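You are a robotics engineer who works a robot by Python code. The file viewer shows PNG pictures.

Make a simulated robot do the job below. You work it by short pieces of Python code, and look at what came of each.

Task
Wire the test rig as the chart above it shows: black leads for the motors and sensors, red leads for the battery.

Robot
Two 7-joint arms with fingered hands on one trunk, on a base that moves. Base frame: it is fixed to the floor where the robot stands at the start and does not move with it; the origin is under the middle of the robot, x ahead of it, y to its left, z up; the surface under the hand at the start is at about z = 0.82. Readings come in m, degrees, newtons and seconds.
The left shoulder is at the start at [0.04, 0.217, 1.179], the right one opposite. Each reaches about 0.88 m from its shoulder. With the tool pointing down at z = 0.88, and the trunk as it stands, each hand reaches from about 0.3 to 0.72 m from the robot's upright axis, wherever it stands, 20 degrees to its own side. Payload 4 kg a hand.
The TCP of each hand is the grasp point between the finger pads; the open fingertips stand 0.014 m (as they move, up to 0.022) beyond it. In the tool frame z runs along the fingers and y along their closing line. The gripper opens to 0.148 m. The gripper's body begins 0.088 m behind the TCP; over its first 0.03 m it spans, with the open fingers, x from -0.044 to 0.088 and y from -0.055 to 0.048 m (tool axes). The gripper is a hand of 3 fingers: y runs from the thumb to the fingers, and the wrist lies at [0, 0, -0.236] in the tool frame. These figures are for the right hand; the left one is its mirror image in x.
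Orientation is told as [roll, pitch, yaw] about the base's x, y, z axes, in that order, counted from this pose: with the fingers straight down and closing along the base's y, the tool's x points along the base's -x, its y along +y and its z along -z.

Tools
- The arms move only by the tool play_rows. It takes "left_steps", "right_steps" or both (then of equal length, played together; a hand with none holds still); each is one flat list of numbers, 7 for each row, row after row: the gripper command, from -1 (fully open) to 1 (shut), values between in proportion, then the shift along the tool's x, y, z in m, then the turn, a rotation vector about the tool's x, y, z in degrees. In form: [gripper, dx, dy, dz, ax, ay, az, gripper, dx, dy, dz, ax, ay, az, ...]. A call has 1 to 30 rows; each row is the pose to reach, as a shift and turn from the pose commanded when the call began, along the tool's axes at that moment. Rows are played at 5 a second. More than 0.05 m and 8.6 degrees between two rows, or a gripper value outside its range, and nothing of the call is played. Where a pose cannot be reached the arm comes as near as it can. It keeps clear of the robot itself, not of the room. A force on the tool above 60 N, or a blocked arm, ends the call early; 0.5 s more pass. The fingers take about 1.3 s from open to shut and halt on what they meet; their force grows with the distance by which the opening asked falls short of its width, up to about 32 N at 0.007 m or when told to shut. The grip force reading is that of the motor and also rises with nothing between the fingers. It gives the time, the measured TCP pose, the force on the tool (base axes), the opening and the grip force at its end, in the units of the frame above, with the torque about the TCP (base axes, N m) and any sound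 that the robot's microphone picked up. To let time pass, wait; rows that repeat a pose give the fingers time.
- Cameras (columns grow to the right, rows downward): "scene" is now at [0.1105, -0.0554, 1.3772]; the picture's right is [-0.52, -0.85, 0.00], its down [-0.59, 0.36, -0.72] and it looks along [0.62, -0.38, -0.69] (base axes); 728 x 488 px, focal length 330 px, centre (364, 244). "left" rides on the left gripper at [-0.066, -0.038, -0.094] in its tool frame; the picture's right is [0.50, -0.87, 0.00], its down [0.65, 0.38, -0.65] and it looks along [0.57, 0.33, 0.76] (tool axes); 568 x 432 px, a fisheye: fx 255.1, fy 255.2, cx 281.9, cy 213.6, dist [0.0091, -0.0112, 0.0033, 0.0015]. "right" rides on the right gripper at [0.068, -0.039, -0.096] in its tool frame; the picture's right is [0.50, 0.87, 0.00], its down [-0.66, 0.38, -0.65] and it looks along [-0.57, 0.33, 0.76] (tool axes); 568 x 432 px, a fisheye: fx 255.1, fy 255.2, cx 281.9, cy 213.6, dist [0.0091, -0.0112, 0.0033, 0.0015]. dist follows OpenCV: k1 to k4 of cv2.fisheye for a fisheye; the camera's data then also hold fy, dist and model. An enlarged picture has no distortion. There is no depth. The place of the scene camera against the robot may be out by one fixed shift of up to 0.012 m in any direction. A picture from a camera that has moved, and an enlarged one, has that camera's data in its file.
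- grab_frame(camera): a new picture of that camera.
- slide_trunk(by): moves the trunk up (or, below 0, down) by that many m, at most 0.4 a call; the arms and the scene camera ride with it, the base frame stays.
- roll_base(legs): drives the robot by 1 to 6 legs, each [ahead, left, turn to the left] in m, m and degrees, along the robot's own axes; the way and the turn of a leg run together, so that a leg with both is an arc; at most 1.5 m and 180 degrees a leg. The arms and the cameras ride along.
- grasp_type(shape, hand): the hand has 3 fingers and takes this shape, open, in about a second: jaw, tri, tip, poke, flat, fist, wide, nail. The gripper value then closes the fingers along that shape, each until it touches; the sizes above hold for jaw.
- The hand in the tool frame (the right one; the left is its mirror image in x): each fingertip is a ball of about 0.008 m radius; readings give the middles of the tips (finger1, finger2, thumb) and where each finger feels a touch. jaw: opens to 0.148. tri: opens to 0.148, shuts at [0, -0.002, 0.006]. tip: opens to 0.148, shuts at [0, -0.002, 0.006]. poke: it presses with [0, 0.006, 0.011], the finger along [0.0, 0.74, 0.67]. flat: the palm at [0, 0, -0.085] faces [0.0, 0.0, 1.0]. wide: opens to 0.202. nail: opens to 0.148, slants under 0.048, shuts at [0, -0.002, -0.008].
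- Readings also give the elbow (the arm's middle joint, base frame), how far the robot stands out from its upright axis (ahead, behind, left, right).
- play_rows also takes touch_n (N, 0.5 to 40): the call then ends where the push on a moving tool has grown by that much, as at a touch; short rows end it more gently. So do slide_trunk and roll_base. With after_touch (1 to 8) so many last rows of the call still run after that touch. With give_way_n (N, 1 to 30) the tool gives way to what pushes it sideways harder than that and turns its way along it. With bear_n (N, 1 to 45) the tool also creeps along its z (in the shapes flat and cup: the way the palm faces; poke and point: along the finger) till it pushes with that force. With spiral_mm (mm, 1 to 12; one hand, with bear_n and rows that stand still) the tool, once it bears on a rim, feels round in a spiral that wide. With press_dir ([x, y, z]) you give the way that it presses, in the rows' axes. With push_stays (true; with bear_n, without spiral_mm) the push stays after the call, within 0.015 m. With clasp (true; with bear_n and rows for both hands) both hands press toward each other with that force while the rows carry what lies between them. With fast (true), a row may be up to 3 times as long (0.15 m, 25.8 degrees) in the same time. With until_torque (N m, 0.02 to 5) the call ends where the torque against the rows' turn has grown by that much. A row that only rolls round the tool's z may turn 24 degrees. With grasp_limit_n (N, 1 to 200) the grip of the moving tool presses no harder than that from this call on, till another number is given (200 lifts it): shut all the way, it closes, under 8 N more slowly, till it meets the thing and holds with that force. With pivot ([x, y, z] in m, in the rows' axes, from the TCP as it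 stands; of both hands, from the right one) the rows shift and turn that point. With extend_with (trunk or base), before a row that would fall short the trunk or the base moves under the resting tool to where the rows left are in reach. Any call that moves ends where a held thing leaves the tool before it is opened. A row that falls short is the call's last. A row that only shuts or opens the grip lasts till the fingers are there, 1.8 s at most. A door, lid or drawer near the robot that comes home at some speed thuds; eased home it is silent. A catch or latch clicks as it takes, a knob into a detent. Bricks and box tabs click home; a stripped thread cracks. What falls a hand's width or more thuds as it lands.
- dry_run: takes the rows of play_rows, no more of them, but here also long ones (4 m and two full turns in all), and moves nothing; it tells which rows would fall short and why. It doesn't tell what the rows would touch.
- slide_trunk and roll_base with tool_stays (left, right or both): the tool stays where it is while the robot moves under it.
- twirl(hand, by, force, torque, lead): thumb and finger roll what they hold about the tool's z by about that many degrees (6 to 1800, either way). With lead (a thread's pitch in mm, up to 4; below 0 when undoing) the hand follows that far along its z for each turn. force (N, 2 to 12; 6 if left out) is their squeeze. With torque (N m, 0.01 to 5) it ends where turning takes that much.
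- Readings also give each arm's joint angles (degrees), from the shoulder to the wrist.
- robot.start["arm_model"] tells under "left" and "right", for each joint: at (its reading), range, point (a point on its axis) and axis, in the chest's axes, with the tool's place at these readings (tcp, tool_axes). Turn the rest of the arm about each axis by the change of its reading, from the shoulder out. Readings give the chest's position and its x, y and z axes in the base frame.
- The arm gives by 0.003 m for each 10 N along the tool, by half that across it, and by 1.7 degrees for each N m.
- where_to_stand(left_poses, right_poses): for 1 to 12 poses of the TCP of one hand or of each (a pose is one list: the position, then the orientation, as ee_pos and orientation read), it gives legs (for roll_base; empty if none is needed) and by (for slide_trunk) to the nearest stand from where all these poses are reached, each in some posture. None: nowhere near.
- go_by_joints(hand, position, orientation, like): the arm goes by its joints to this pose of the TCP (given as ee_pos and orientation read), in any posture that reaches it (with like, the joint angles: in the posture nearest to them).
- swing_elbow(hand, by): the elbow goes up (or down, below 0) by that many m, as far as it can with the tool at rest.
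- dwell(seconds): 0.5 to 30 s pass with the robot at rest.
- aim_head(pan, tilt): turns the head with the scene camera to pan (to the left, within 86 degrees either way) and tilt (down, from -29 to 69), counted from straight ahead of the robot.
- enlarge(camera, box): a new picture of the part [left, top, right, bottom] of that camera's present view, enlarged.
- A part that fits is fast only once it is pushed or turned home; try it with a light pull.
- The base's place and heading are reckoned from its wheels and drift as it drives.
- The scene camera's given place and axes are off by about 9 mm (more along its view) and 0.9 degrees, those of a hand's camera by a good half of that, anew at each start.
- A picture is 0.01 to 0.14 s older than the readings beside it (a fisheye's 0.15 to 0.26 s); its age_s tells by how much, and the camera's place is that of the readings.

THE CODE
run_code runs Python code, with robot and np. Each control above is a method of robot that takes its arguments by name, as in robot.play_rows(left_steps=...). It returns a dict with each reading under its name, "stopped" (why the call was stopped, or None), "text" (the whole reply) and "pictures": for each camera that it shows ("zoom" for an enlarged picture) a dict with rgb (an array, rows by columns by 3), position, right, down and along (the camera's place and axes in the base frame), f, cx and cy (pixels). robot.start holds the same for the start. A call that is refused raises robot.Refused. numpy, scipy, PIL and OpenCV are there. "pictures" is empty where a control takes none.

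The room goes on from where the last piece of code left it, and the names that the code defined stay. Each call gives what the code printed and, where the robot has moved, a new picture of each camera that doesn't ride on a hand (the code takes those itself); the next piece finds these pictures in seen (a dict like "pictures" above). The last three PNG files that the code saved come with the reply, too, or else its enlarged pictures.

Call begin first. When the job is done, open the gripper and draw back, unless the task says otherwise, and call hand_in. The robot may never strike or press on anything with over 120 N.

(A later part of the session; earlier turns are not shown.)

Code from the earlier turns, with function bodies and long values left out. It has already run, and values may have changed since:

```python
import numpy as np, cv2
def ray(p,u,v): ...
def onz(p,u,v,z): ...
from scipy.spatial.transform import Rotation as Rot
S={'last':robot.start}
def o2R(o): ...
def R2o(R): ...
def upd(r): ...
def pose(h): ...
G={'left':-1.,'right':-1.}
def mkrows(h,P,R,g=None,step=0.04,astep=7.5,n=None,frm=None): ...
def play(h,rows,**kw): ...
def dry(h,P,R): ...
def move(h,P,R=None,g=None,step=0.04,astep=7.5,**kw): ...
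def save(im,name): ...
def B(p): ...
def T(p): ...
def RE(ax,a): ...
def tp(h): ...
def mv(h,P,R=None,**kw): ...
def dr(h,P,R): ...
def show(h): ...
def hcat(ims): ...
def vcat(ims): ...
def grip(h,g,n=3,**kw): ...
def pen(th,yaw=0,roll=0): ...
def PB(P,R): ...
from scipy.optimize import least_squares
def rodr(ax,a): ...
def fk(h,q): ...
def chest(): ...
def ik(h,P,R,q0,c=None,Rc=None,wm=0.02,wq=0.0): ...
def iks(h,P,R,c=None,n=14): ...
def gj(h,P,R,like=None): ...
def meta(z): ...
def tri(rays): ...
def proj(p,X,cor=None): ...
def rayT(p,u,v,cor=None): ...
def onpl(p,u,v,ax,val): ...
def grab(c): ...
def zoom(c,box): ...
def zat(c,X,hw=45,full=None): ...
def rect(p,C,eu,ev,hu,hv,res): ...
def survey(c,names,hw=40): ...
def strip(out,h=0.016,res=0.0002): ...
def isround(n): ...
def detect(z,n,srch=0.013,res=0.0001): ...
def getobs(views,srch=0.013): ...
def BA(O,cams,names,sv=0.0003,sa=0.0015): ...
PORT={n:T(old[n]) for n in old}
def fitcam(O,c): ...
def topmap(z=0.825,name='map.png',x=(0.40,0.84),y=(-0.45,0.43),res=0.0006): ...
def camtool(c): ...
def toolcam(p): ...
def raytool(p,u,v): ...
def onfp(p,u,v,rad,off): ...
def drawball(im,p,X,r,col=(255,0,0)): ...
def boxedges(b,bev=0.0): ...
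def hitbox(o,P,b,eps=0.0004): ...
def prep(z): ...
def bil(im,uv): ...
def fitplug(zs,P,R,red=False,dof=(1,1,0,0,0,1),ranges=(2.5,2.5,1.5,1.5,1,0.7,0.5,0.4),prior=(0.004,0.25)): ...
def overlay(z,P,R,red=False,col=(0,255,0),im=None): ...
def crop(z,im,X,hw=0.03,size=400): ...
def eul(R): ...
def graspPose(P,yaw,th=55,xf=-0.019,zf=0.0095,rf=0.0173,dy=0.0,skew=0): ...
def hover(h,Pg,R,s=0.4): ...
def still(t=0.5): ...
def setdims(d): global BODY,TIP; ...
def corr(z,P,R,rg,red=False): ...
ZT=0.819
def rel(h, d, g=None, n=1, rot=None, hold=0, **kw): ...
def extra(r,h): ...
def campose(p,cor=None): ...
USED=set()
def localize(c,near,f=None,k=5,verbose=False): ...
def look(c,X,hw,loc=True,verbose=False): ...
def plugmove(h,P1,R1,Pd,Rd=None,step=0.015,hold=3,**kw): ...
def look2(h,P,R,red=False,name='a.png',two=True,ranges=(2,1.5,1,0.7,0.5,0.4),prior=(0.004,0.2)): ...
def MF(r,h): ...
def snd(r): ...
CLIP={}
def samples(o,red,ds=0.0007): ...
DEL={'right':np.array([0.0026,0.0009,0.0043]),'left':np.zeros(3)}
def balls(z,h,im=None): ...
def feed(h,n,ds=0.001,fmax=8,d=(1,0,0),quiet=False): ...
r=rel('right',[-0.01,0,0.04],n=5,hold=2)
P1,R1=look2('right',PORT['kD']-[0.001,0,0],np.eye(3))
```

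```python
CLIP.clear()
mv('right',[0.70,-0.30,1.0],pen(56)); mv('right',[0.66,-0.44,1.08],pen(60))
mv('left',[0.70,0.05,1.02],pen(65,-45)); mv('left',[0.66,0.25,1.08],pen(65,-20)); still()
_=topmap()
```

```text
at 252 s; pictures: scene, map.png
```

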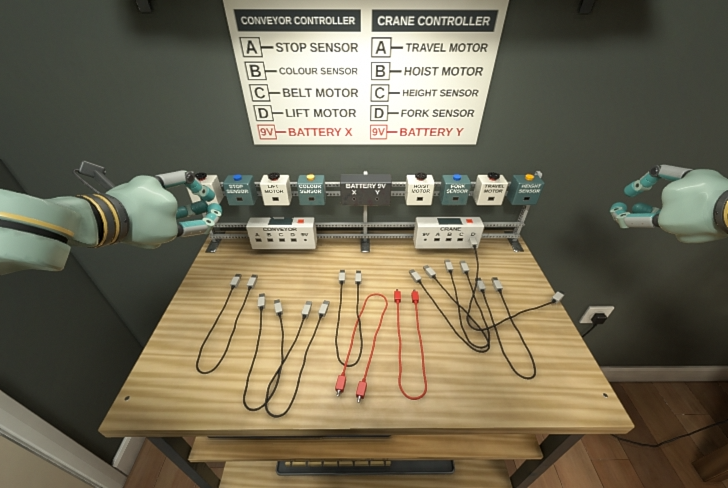

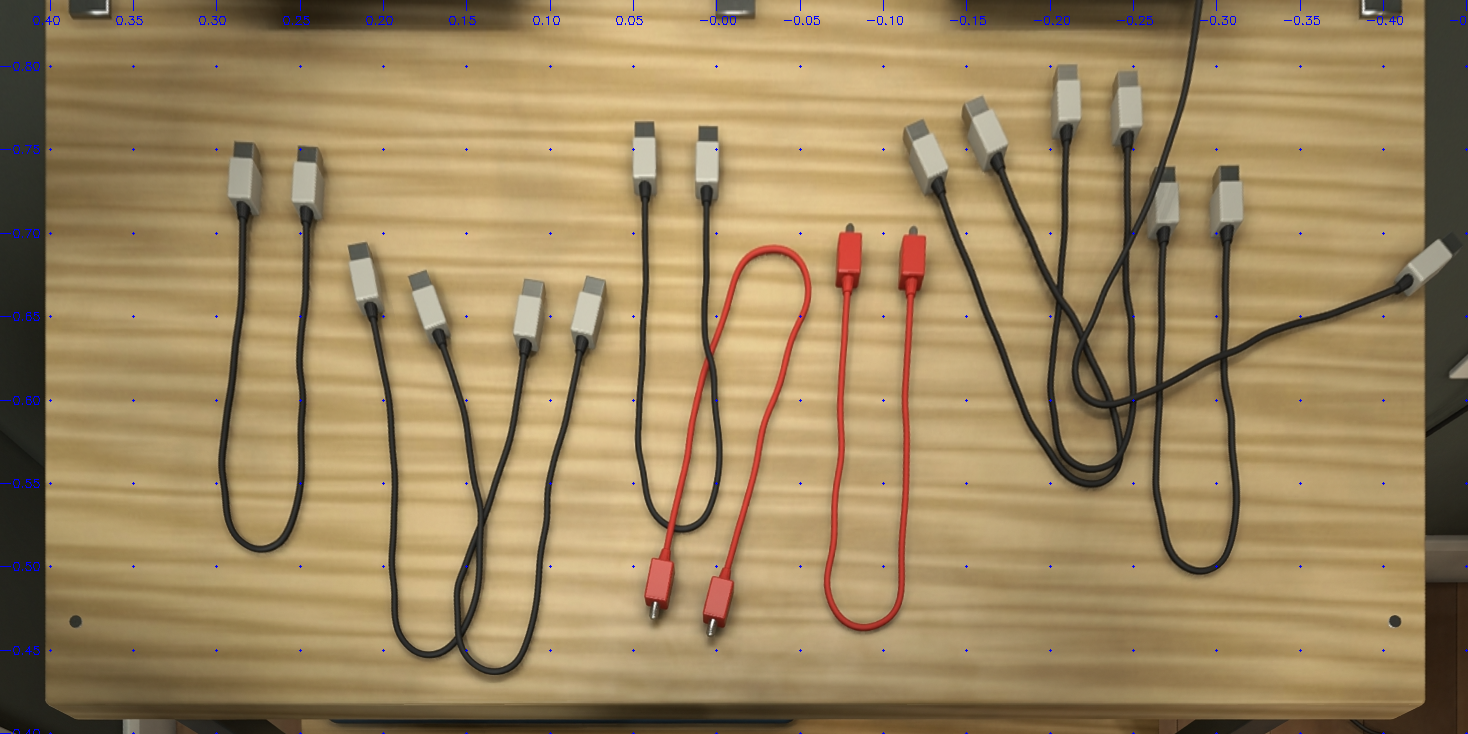

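```python
def gpose(h,P,yaw,th=52,xf=-0.021):
    R=pen(th,yaw); d=R@(DEL[h]-DEL['right'])
    return np.array([P[0],P[1],ZT+0.006])+RE('z',yaw)@np.array([xf,0.0026,0.0157])-d,R
def safe(h,P,R,**kw):
    d=dr(h,P,R)
    if 'every row' not in d: raise RuntimeError(d)
    return mv(h,P,R,**kw)
def yawof(R): return np.degrees(np.arctan2(R[1,0],R[0,0]))
def scenefit(x,y,yaw,red=False):
    P=np.array([x,y,ZT+0.006]); z=zat('scene',P,45)
    P,R,sc,n=fitplug([z],P,RE('z',yaw),red,ranges=(3,2.5,2,1.5,1,0.7)); print('scene',P.round(4),eul(R),round(sc,2),n)
    return P,yawof(R),crop(z,overlay(z,P,R,red),P-R[:,0]*0.006,0.035,568)
def approach(h,P,yaw,red=False,th=52,extra=None):
    Pg,Rg=gpose(h,P,yaw,th); Ph=hover(h,Pg,Rg,0.45)
    if abs(G[h]-0.6)>0.01: grip(h,0.6,2)
    p=tp(h)[0]
    if np.linalg.norm((p-Ph)[:2])>0.04: safe(h,[Ph[0],Ph[1],max(0.95,min(p[2],1.0))],Rg)
    safe(h,Ph,Rg); still(0.6)
    z=look(h,P-RE('z',yaw)[:,0]*0.006,50)
    P1,R1,sc,n=fitplug([z],P,RE('z',yaw),red); print('flat',P1.round(4),eul(R1),round(sc,2),n)
    P2,R2,sc,n=fitplug([z],P1,R1,red,dof=(1,1,1,1,1,1),ranges=(1.5,1,.7,.5,.4)); print('free',P2.round(4),eul(R2),round(sc,2),n)
    save(hcat([grab(h)['rgb'],overlay(z,P1,R1,red)]+([] if extra is None else [extra])),'a.png')
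    return P1,yawof(R1)
P,yaw,im=scenefit(0.688,-0.435,-52)
P,yaw=approach('right',P,yaw,extra=im); show('right')
```

```text
scene [ 0.6869 -0.4329  0.825 ] [  0.    0.  -50.7] 0.94 259
flat [ 0.6854 -0.4322  0.825 ] [  0.    0.  -51.2] 0.98 247
free [ 0.6863 -0.4328  0.8245] [ -0.8  -5.6 -54.5] 0.97 254
right T pos [ 0.6427 -0.4145  0.8844] ori [-52.3  -0.2  39.1] F [ 0.3 -0.4 -0.7] w 0.029 gf 0.1 elbow [ 0.35 -0.48  1.1 ] q [74.6, 50.0, -94.9, 106.4, 66.2, -118.2, -28.2]
at 255 s; pictures: scene, a.png
```

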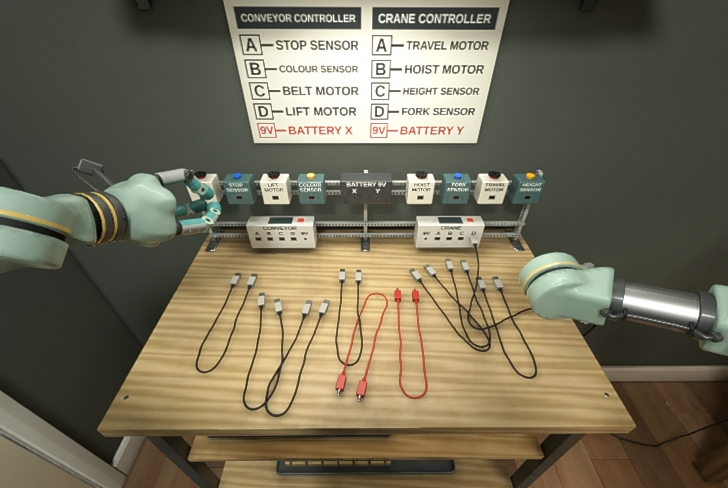

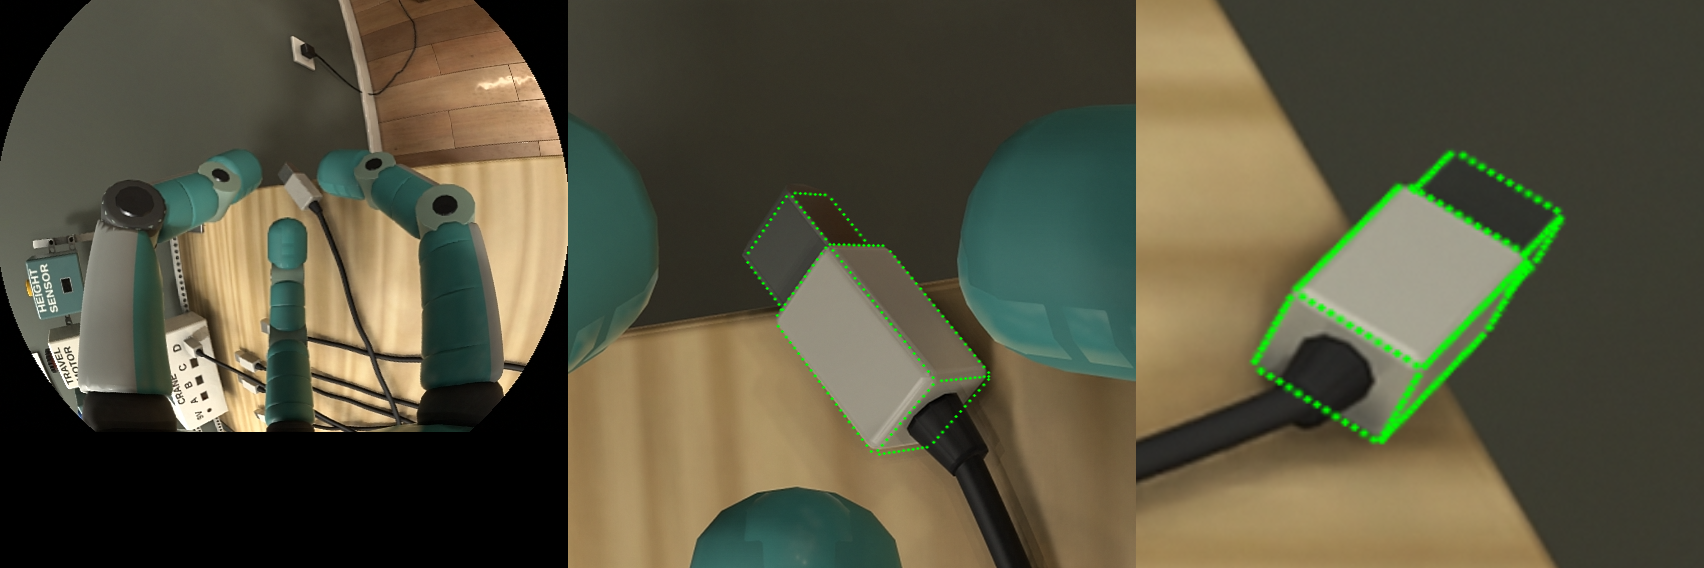

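```python
INH={}
def pick(h,P,yaw,red=False,th=52,xf=-0.021,lift=0.035):
    Pg,Rg=gpose(h,P,yaw,th,xf)
    mv(h,Pg+[0,0,0.03],Rg); mv(h,Pg+[0,0,0.011],Rg); still(0.6)
    z=look(h,P-RE('z',yaw)[:,0]*0.008,62,loc=False)
    P1,R1,sc,n=fitplug([z],P,RE('z',yaw),red,ranges=(2,1.5,1,.7,.5,.4)); print('low',P1.round(4),eul(R1),round(sc,2),n)
    if np.linalg.norm(P1-P)>0.003 or sc<0.75: 
        save(overlay(z,P1,R1,red),'a.png'); raise RuntimeError('plug moved')
    Pg,_=gpose(h,(P1+P)/2*0+P1,yaw,th,xf); d=Pg-toolcam(z)[0]; 
    rel(h,[d[0],d[1],0],hold=1)
    r=rel(h,[0,0,d[2]-0.003],n=7,touch_n=2); still()
    print('down at',(toolcam(grab(h))[0]-Pg).round(4),MF(S['last'],h).round(1))
    r=rel(h,[0,0,-0.0015],g=1,n=4,hold=6,grasp_limit_n=20); print('shut',r[h+'_width'],r[h+'_finger_force'],r.get(h+'_touch'))
    r=rel(h,[0,0,lift],n=5,hold=2); print('lift',r[h+'_width'],MF(r,h).round(1),r.get(h+'_touch'))
    f=grab(h); Pt,Rt=toolcam(f)
    p0=pen(56).T@np.array([0.0194+(-0.017-xf),-0.0026,-0.0146])+DEL[h]-DEL['right']; R0_=pen(th+3).T
    z=zat(h,Pt+Rt@p0,55,f)
    P1,R1,sc,n=fitplug([z],Pt+Rt@p0,Rt@R0_,red,dof=(1,1,1,1,1,1),prior=(0.001,0.05))
    INH[h]=(Rt.T@(P1-Pt),Rt.T@R1); print('inhand',(pen(56)@INH[h][0]).round(4),eul(pen(56)@INH[h][1]),round(sc,2),n)
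    save(hcat([z['rgb'],overlay(z,P1,R1,red)]),'a.png')
pick('right',P,yaw)
```

```text
low [ 0.6876 -0.4306  0.825 ] [  0.    0.  -51.3] 0.93 199
STOP stopped in row 7 (right hand): the force on the tool changed by as much as was asked; the commanded pose now lies on the row's line, as far along as the tool got
down at [ 0.0001 -0.0007  0.0011] [-0.3  0.3  1.9]
shut 0.0069 20.4 [[0.0078, 0.0049, 0.0071], [-0.0064, 0.005, 0.0043], [0.0002, 0.0009, 0.0059]]
lift 0.0064 [0.1 0.2 0. ] [[0.0072, 0.0046, 0.0067], [-0.0066, 0.0054, 0.0056], [-0.0004, 0.0019, 0.0059]]
inhand [ 0.0222 -0.0057 -0.0119] [  2.3  -1.4 -15. ] 0.99 122
at 266 s; pictures: scene, a.png
```

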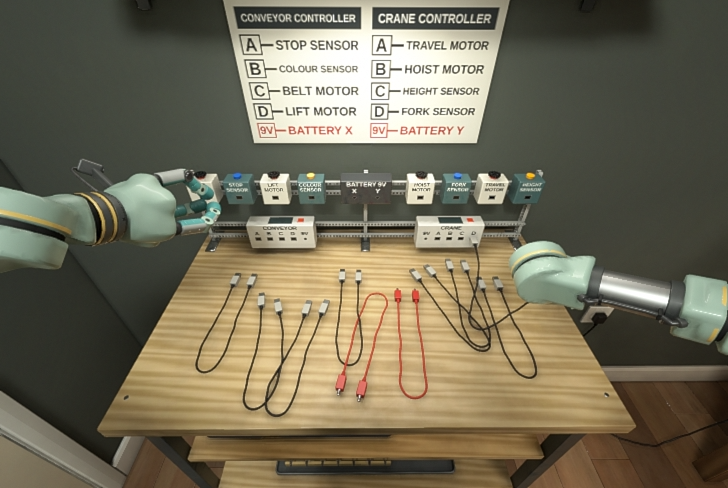

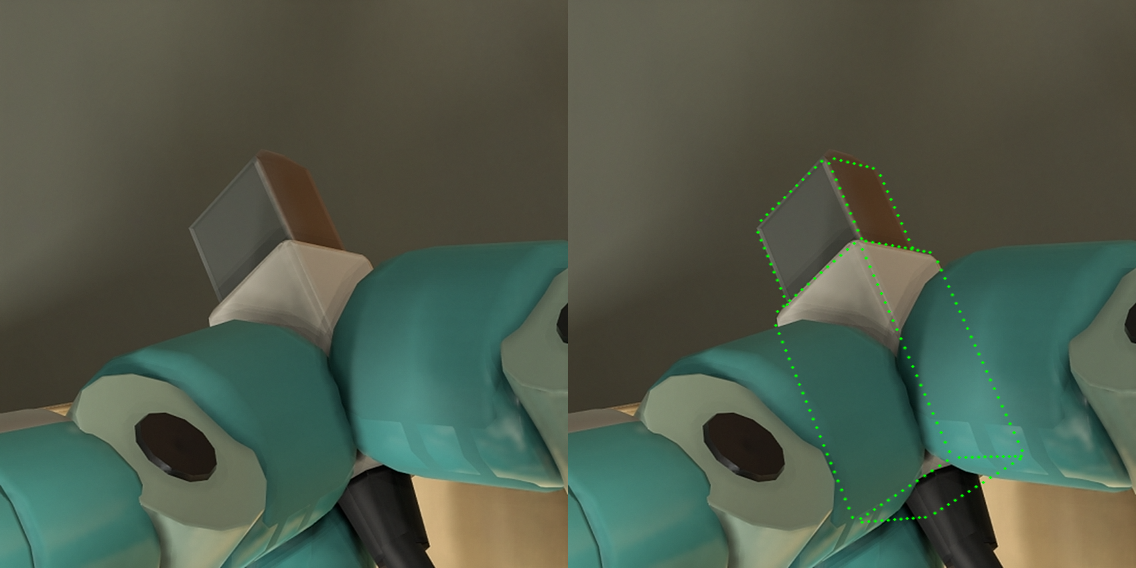

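```python
def handfor(h,P,R):
    Rt=R@INH[h][1].T; return np.array(P)-Rt@INH[h][0],Rt
def place(h,x,y,yaw,zc=0.03):
    Ph,Rh=handfor(h,[x,y,ZT+0.006],RE('z',yaw)); Rh=pen(52,R2o(Rh)[2]-90)
    Ph=np.array([x,y,ZT+0.006])-Rh@INH[h][0]
    safe(h,Ph+[0,0,zc],Rh,step=0.015); mv(h,Ph+[0,0,0.01],Rh)
    r=rel(h,[0,0,-0.012],n=6,touch_n=2); rel(h,[0,0,0.002])
    rel(h,[0,0,0.001],g=0.72,hold=4); rel(h,[0,0,0.05],n=5,hold=1)
place('right',0.75,-0.37,-28)
mv('right',[0.66,-0.44,1.05],pen(60)); still()
_=topmap(y=(-0.45,0.1))
```

```text
STOP stopped in row 6 (right hand): the force on the tool changed by as much as was asked; the commanded pose now lies on the row's line, as far along as the tool got
at 277 s; pictures: scene, map.png
```

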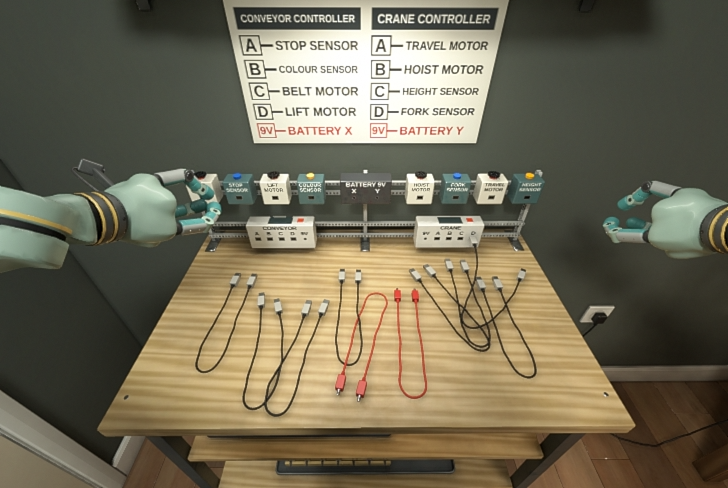

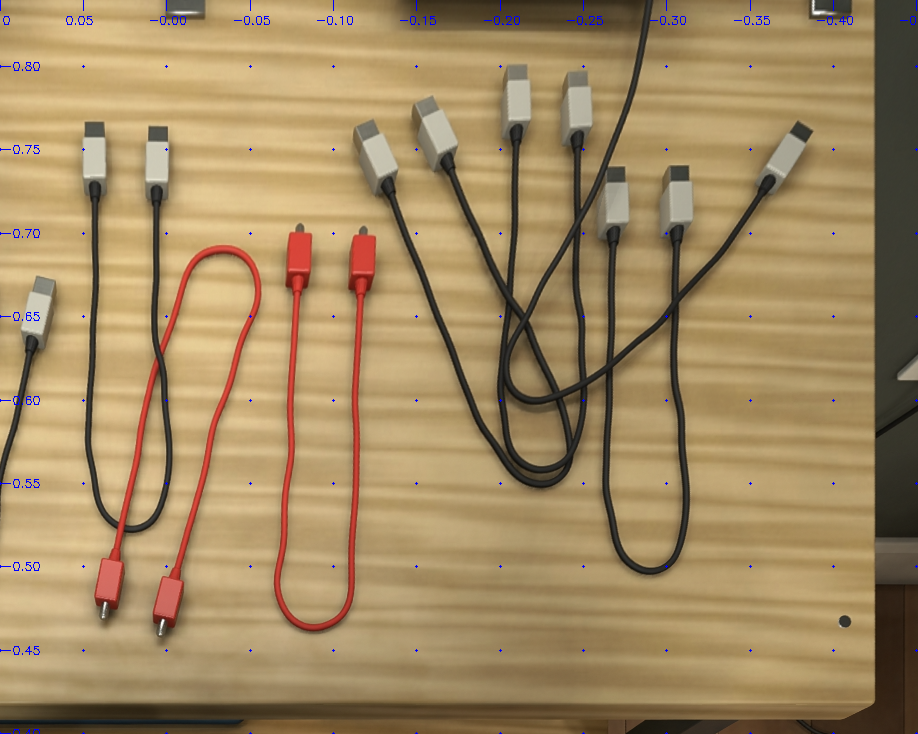

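```python
P,yaw,im=scenefit(0.7245,-0.268,-1)
P,yaw=approach('right',P,yaw,extra=im); show('right')
```

```text
scene [ 0.7254 -0.2673  0.825 ] [ 0.   0.  -0.2] 0.97 266
flat [ 0.7257 -0.2667  0.825 ] [0.  0.  0.9] 0.98 246
free [ 0.7266 -0.2664  0.8244] [-1.6 -3.1 -0.6] 0.99 257
right T pos [ 0.6845 -0.2917  0.883 ] ori [-52.    0.3  89.8] F [ 0.8 -0.8  0.3] w 0.0308 gf 0.0 elbow [ 0.33 -0.5   1.11] q [74.8, 54.7, -97.0, 111.4, 38.3, -66.2, -79.7]
at 281 s; pictures: scene, a.png
```

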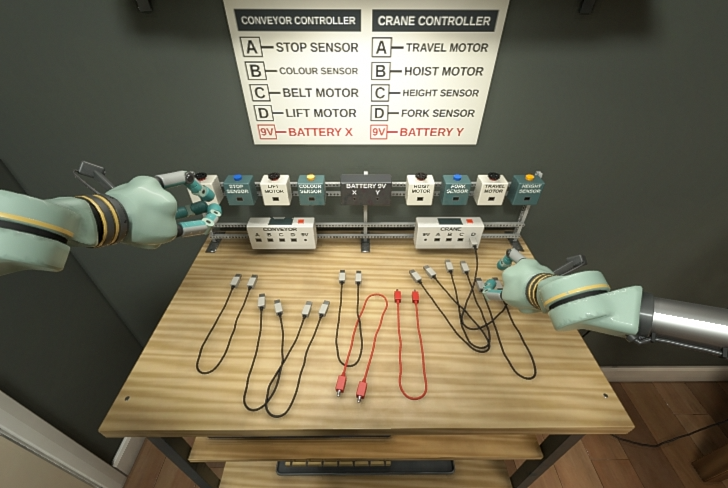

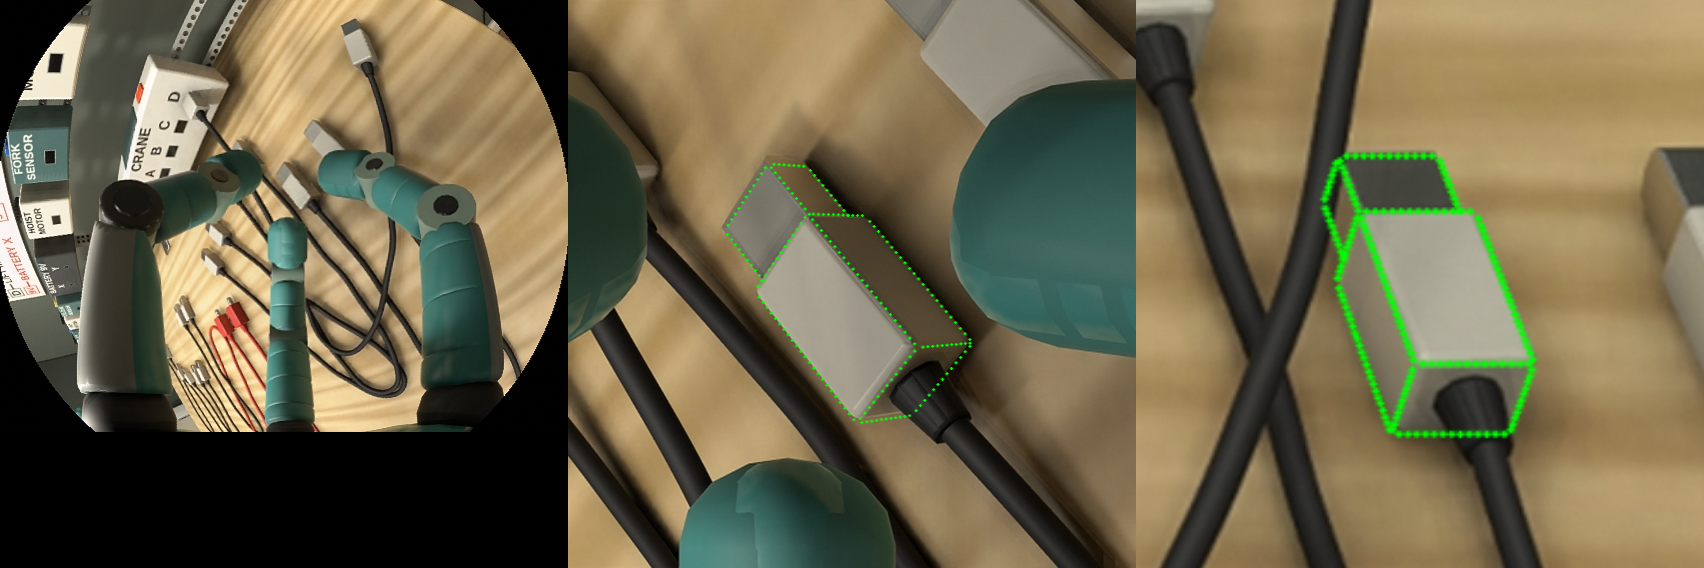

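```python
h='right'; Pg,Rg=gpose(h,P,yaw,52,-0.020)
grip(h,0.70,4)
mv(h,Pg+[0,-0.016,0.035],Rg); mv(h,Pg+[0,-0.016,0.014],Rg,step=0.007); still()
z1=look(h,P-[0.01,0,0],70,loc=False)
mv(h,Pg+[0,0.002,0.012],Rg,step=0.004); still()
z2=look(h,P-[0.01,0,0],70,loc=False); print((toolcam(z2)[0]-Pg).round(4))
d=Pg-toolcam(z2)[0]
r=rel(h,[d[0],d[1]+0.001,d[2]-0.004],n=8,touch_n=2); still()
z3=look(h,P-[0.01,0,0],70,loc=False); print((toolcam(z3)[0]-Pg).round(4),MF(S['last'],h).round(1),S['last']['right_width'])
save(hcat([z1['rgb'],z2['rgb'],z3['rgb']]),'a.png')
```

```text
[0.0014 0.0017 0.0131]
STOP stopped in row 5 (right hand): the force on the tool changed by as much as was asked; the commanded pose now lies on the row's line, as far along as the tool got
[-0.0015  0.0026  0.0061] [-0.   0.5  0.2] 0.0225
at 290 s; pictures: scene, a.png
```

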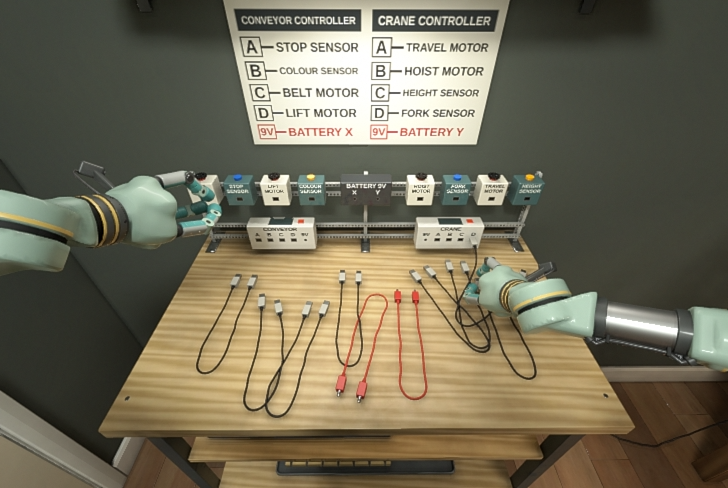

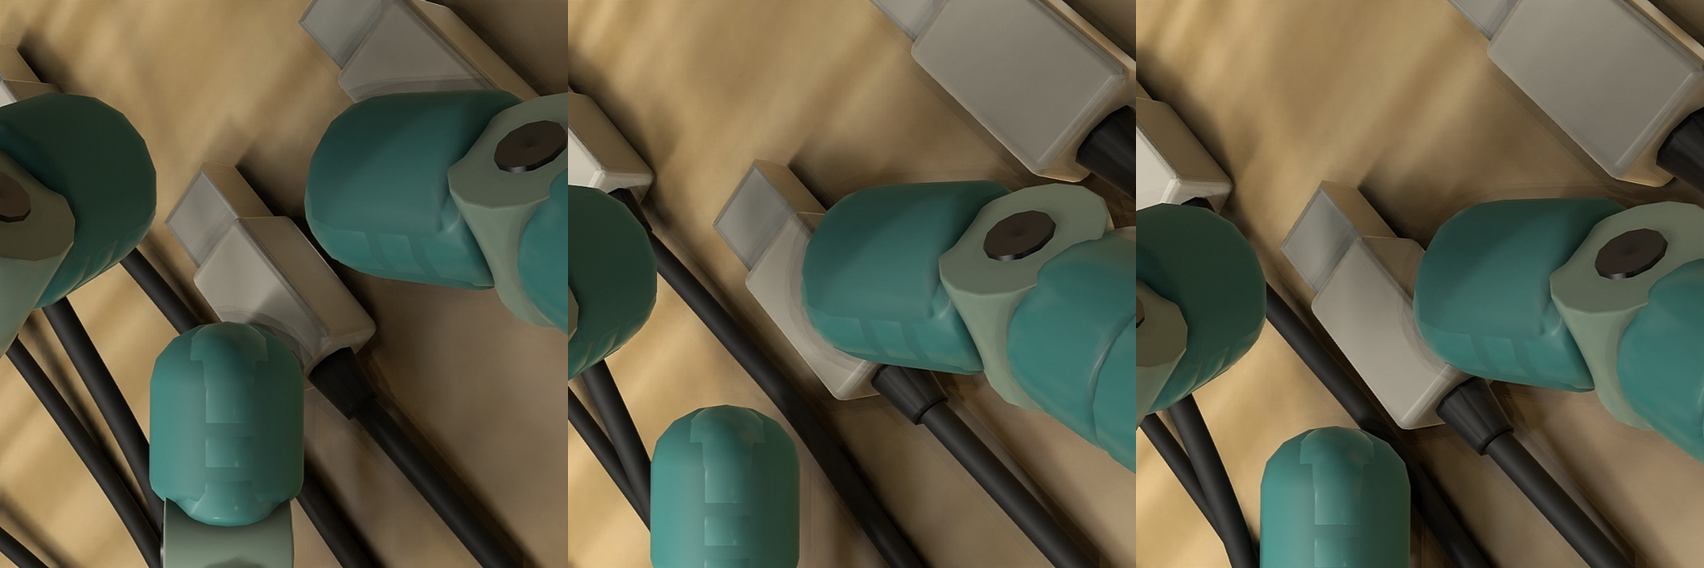

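```python
safe('left',[0.69,0.05,1.0],pen(65,-45)); safe('left',[0.71,-0.04,0.93],pen(65,-65)); still(0.6)
f=grab('left'); b=zat('left',P-[0.02,-0.01,0],35,f)
c=zat('scene',P-[0.03,-0.02,0],50)
save(hcat([f['rgb'],b['rgb'],c['rgb']]),'a.png'); show('right'); print(S['last'].get('right_touch'))
```

```text
right T pos [ 0.7053 -0.2635  0.8462] ori [-51.9  -0.3  90.8] F [-0.3  0.4  1.1] w 0.0225 gf 0.0 elbow [ 0.35 -0.47  1.08] q [70.8, 48.5, -96.5, 104.5, 34.1, -63.8, -78.7]
[[0.0071, 0.0049, 0.0073], [-0.0066, 0.0044, 0.0057], [0.0001, 0.0011, 0.0074]]
at 294 s; pictures: scene, a.png
```

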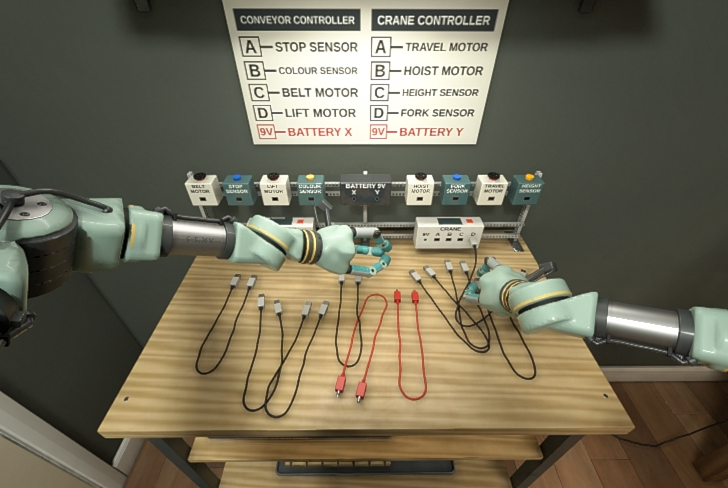

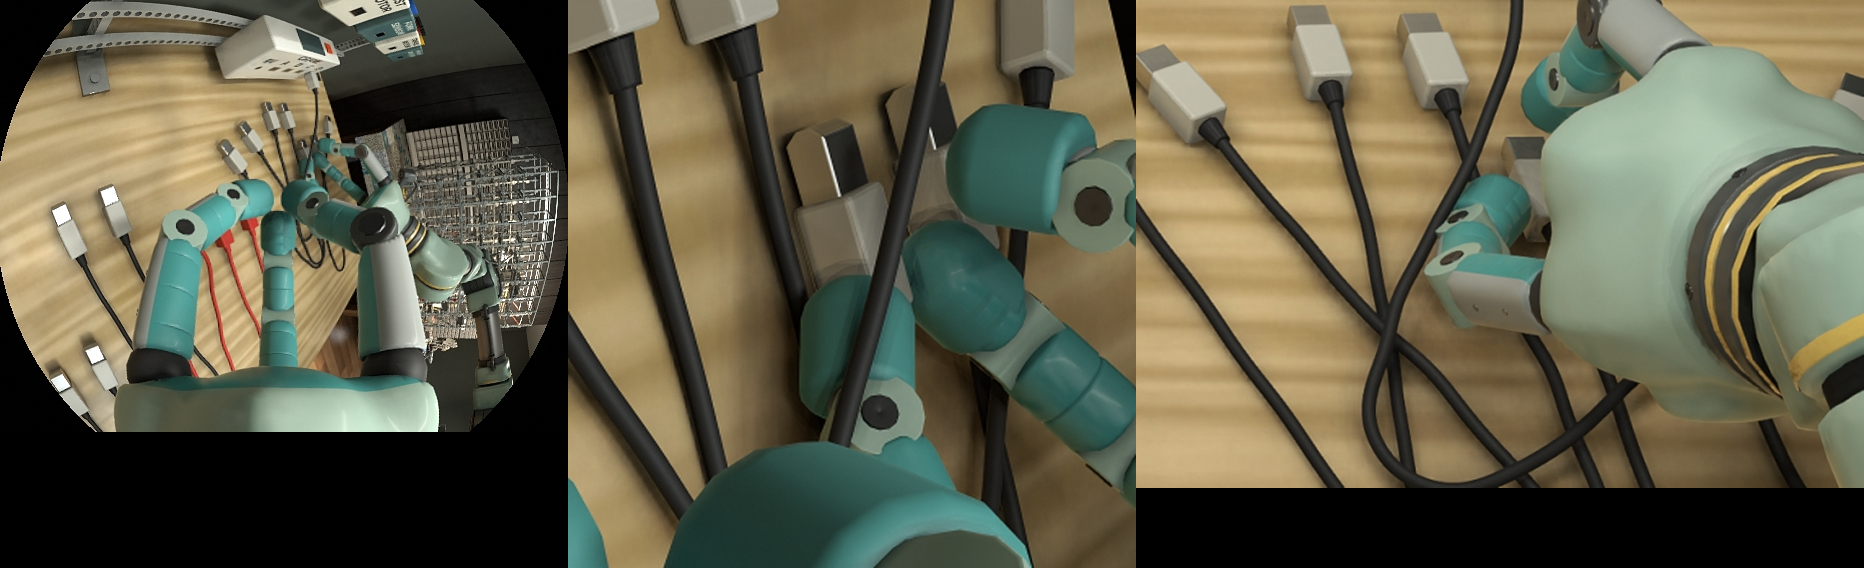

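```python
def upd(r):
    if 'left_ee_pos' in r or 'right_ee_pos' in r:
        S['last']=dict(r)
    return r
r=rel(h,[0.001,-0.0028,0.0005],hold=2); print(MF(r,h).round(1),r.get('right_touch'))
r=rel(h,[0,0,-0.010],n=8,touch_n=2.5); r=still()
z3=look(h,P-[0.01,0,0],70,loc=False); print((toolcam(z3)[0]-Pg).round(4),MF(r,h).round(1),r['right_width'],r.get('right_touch'))
b=zat('left',P-[0.02,-0.0,0],30)
save(hcat([z3['rgb'],b['rgb']]),'a.png')
```

```text
[-0.2 -0.3 -0.1] None
STOP stopped in row 8 (right hand): the force on the tool changed by as much as was asked; the commanded pose now lies on the row's line, as far along as the tool got
[ 0.0003 -0.0018  0.0018] [-0.6 -0.2  1.9] 0.0218 None
at 297 s; pictures: scene, a.png
```

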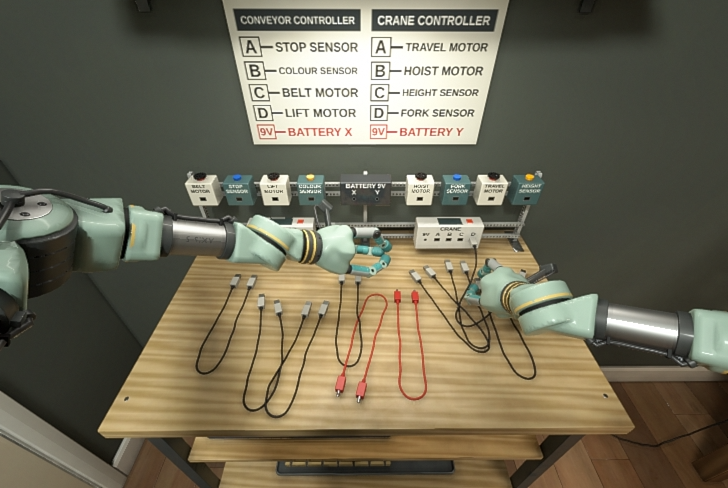

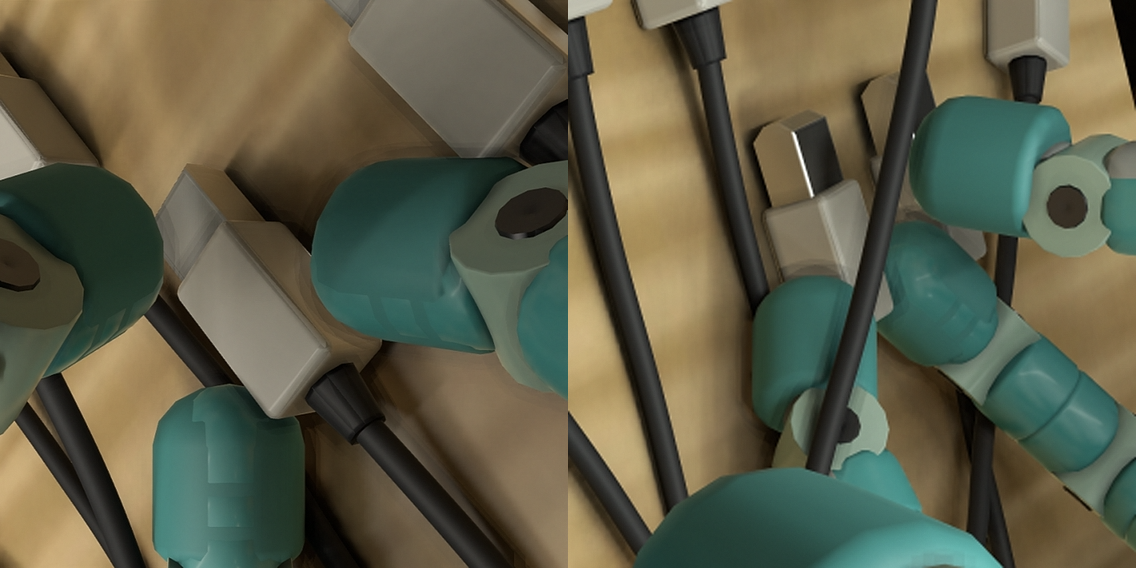

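```python
def shut(h,dz=-0.0015):
    r=rel(h,[0,0,dz],g=1,n=4,hold=6,grasp_limit_n=20); print('shut',r[h+'_width'],r[h+'_finger_force'],MF(r,h).round(1),r.get(h+'_touch')); return r
def inhand(h,red=False,xf=-0.021,name='a.png'):
    f=grab(h); Pt,Rt=toolcam(f)
    p0=pen(56).T@np.array([0.0194+(-0.017-xf)*0.7,-0.0026,-0.0140])+DEL[h]-DEL['right']; R0_=pen(55).T
    z=zat(h,Pt+Rt@p0,55,f)
    P1,R1,sc,n=fitplug([z],Pt+Rt@p0,Rt@R0_,red,dof=(1,1,1,1,1,1),prior=(0.001,0.05))
    INH[h]=(Rt.T@(P1-Pt),Rt.T@R1); print('inhand',(pen(56)@INH[h][0]).round(4),eul(pen(56)@INH[h][1]),round(sc,2),n)
    save(hcat([f['rgb'],z['rgb'],overlay(z,P1,R1,red)]),name)
shut(h,-0.002)
r=rel(h,[0,0,0.016],n=3); r=rel(h,[-0.005,-0.025,0.01],n=4); r=rel(h,[0,0,0.045],n=5,hold=2); print(MF(r,h).round(1),r.get('right_touch'))
inhand(h)
```

```text
shut 0.0029 19.4 [0.2 0.5 1.4] [[0.0072, 0.005, 0.0045], [-0.0071, 0.0044, 0.005], [-0.0006, 0.004, 0.0069]]
[-0.1 -0.2 -0. ] [[0.0071, 0.0051, 0.0055], [-0.007, 0.0047, 0.0043], [0.0003, 0.004, 0.0061]]
inhand [ 0.0276  0.0044 -0.0227] [  1.3 -11.7 -10.1] 0.86 125
at 305 s; pictures: scene, a.png
```

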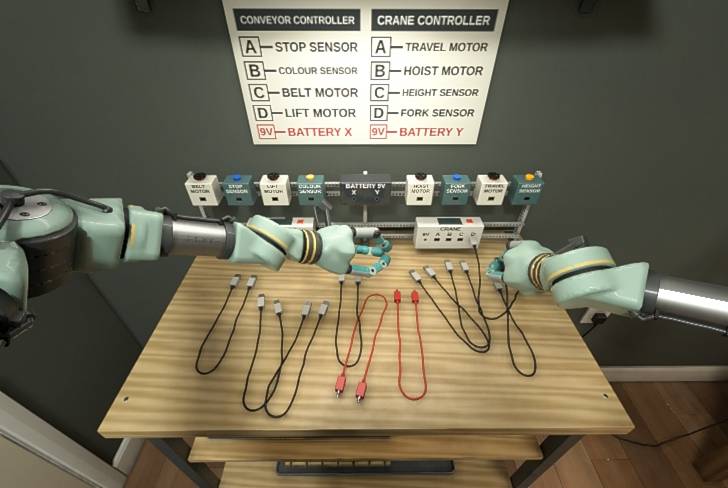

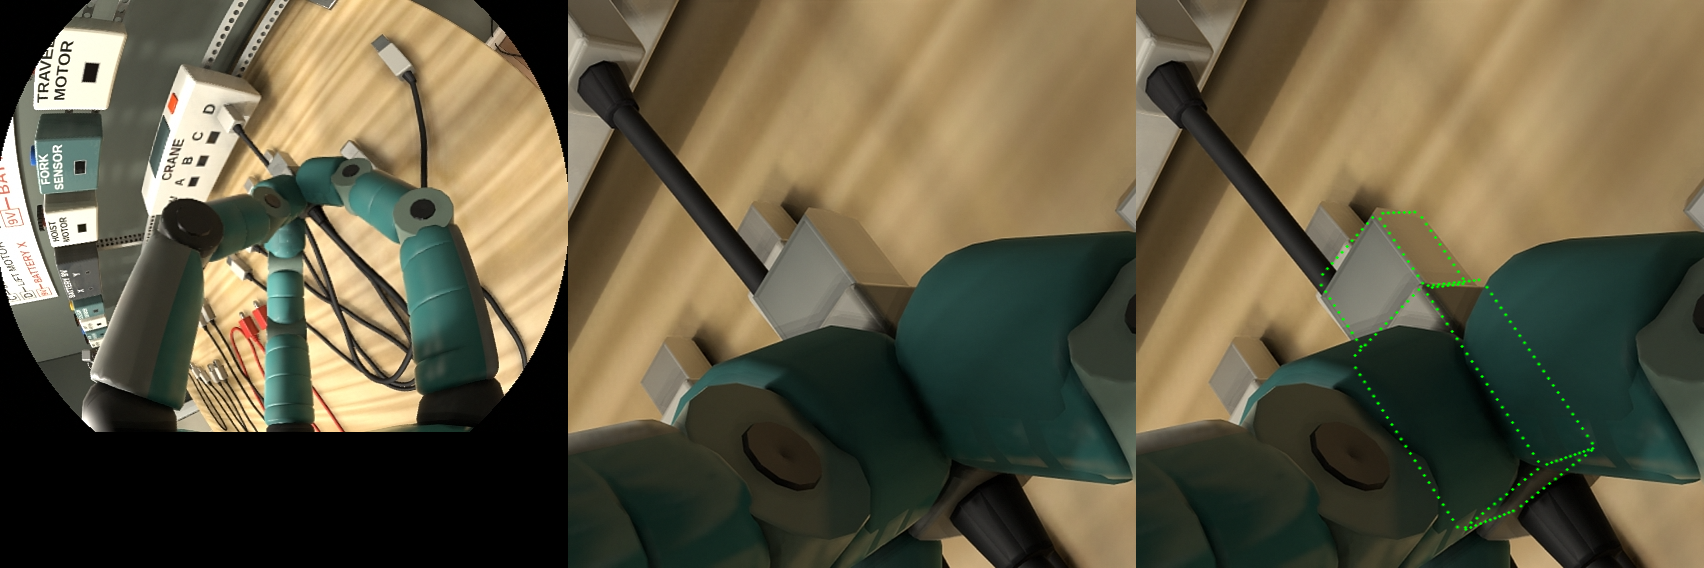

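```python
def fitplug(zs,P,R,red=False,dof=(1,1,0,0,0,1),ranges=(2.5,2.5,1.5,1.5,1,0.7,0.5,0.4),prior=(0.004,0.25)):
    P=np.array(P,float); R=R.copy(); idx=np.nonzero(dof)[0]; P0=P.copy(); R0_=R.copy()
    for rg in ranges:
        data=[corr(z,P,R,rg,red) for z in zs]
        def app(x):
            v=np.zeros(6); v[idx]=x; return P+v[:3],Rot.from_rotvec(v[3:]).as_matrix()@R
        def raw(Pn,Rn): return np.concatenate([((proj(z,Pn+S_@Rn.T)-m)*n).sum(1)/ppm/(0.25*rg+0.05) for z,S_,m,n,w,ppm in data])
        w=np.concatenate([d[4] for d in data])
        def f(x):
            Pn,Rn=app(x); r=raw(Pn,Rn)
            return np.concatenate([0.4*w*np.sign(r)*np.sqrt(np.log1p(r*r)),(Pn-P0)/prior[0],Rot.from_matrix(Rn@R0_.T).as_rotvec()/prior[1]])
        s=least_squares(f,np.zeros(len(idx)),x_scale=np.array([.001]*3+[.05]*3)[idx],max_nfev=15); P,R=app(s.x)
    r=raw(P,R)
    return P,R,float(((abs(r)<1.5)&(w>0.5)).sum()/max(1,(w>0.5).sum())),int((w>0.5).sum())
_corr=corr
def corr(z,P,R,rg,red=False):
    z,S_,m,n,w,ppm=_corr(z,P,R,rg,red); H,W=z['occ'].shape
    return z,S_,m,n,w*((m[:,0]>2)&(m[:,0]<W-2)&(m[:,1]>2)&(m[:,1]<H-2)),ppm
inhand(h,name='b.png')
def held(h):
    Pt,Rt=toolcam(grab(h)); return Pt+Rt@INH[h][0],Rt@INH[h][1]
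def setheld(h,P1,R1):
    z=S['zs'][0]; o,Rc=campose(z); t,Rm=camtool(h); Rt=Rc@Rm.T; Pt=o-Rt@t
    INH[h]=(Rt.T@(P1-Pt),Rt.T@R1); print('inhand',(pen(56)@INH[h][0]).round(4),eul(pen(56)@INH[h][1]))
safe(h,[0.735,-0.225,0.915],pen(56),step=0.015); safe(h,[0.765,-0.23,0.905],pen(56),step=0.015)
safe('left',[0.72,-0.03,0.92],pen(65,-65)); still(0.6)
P1,R1=look2(h,*held(h),ranges=(3,2.5,2,1.5,1,.7,.5,.4)); setheld(h,P1,R1)
```

```text
inhand [ 0.0201 -0.0009 -0.0143] [-1.8 -0.5 -0.6] 0.94 98
plug [ 0.7851 -0.2342  0.8909] [-10.5 -14.3  -3.5] 0.94 314
inhand [ 0.02   -0.0019 -0.0144] [-10.5 -14.2  -3.3]
at 310 s; pictures: scene, b.png, a.png
```

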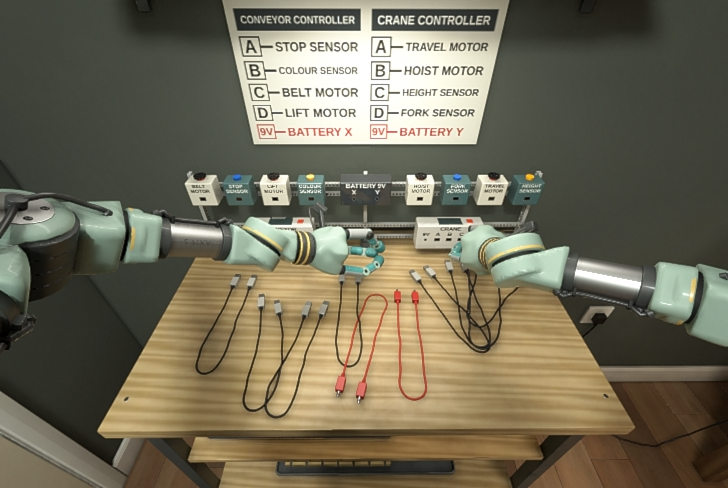

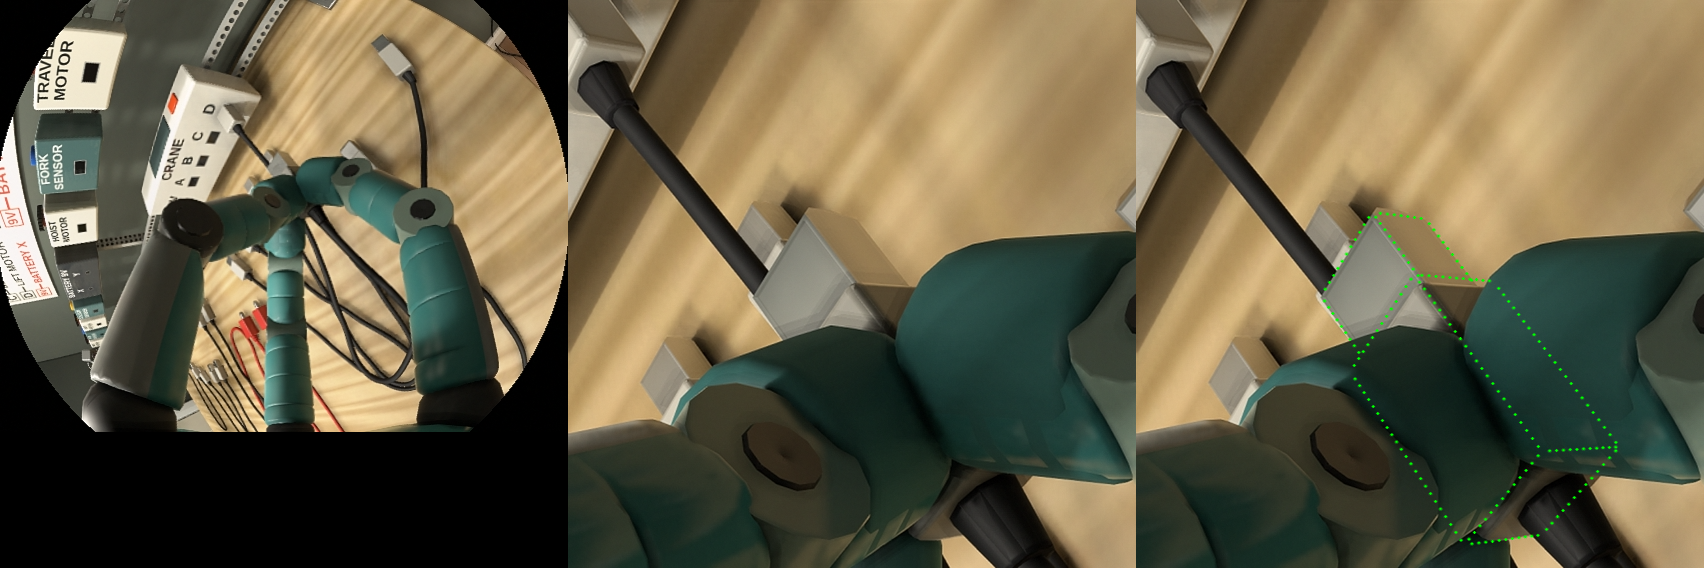

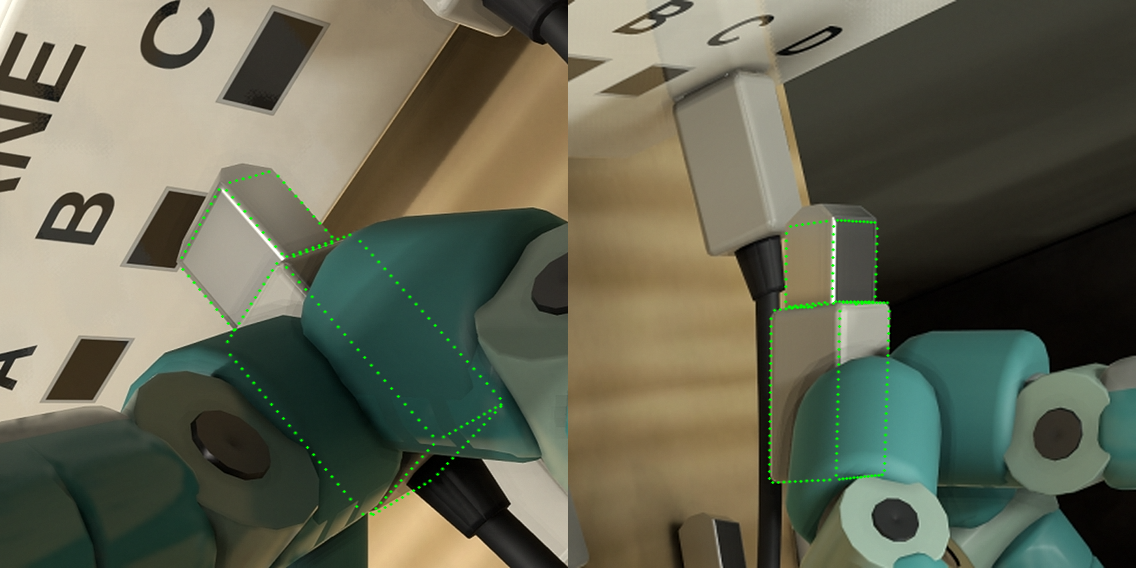

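```python
r=still(0.5); print(r['right_width'],r['right_finger_force'],r['right_fingertips'],r.get('right_touch'),MF(r,h).round(2))
r=still(2); print(r['right_width'],r['right_finger_force'],r['right_fingertips'],r.get('right_touch'))
P1,R1=look2(h,*held(h)); setheld(h,P1,R1)
save(zat('scene',[0.70,-0.28,0.83],80)['rgb'],'b.png')
```

```text
0.002 20.3 [[0.0106, 0.0035, 0.0043], [-0.0104, 0.0043, 0.0038], [0.0003, 0.003, 0.0019]] None [0.34 0.22 0.21]
0.002 19.4 [[0.0106, 0.0035, 0.0043], [-0.0104, 0.0043, 0.0038], [0.0003, 0.003, 0.0019]] None
plug [ 0.7851 -0.2341  0.891 ] [ -9.9 -14.7  -3.6] 0.95 313
inhand [ 0.02   -0.002  -0.0143] [ -9.9 -14.6  -3.4]
at 312 s; pictures: scene, a.png, b.png
```

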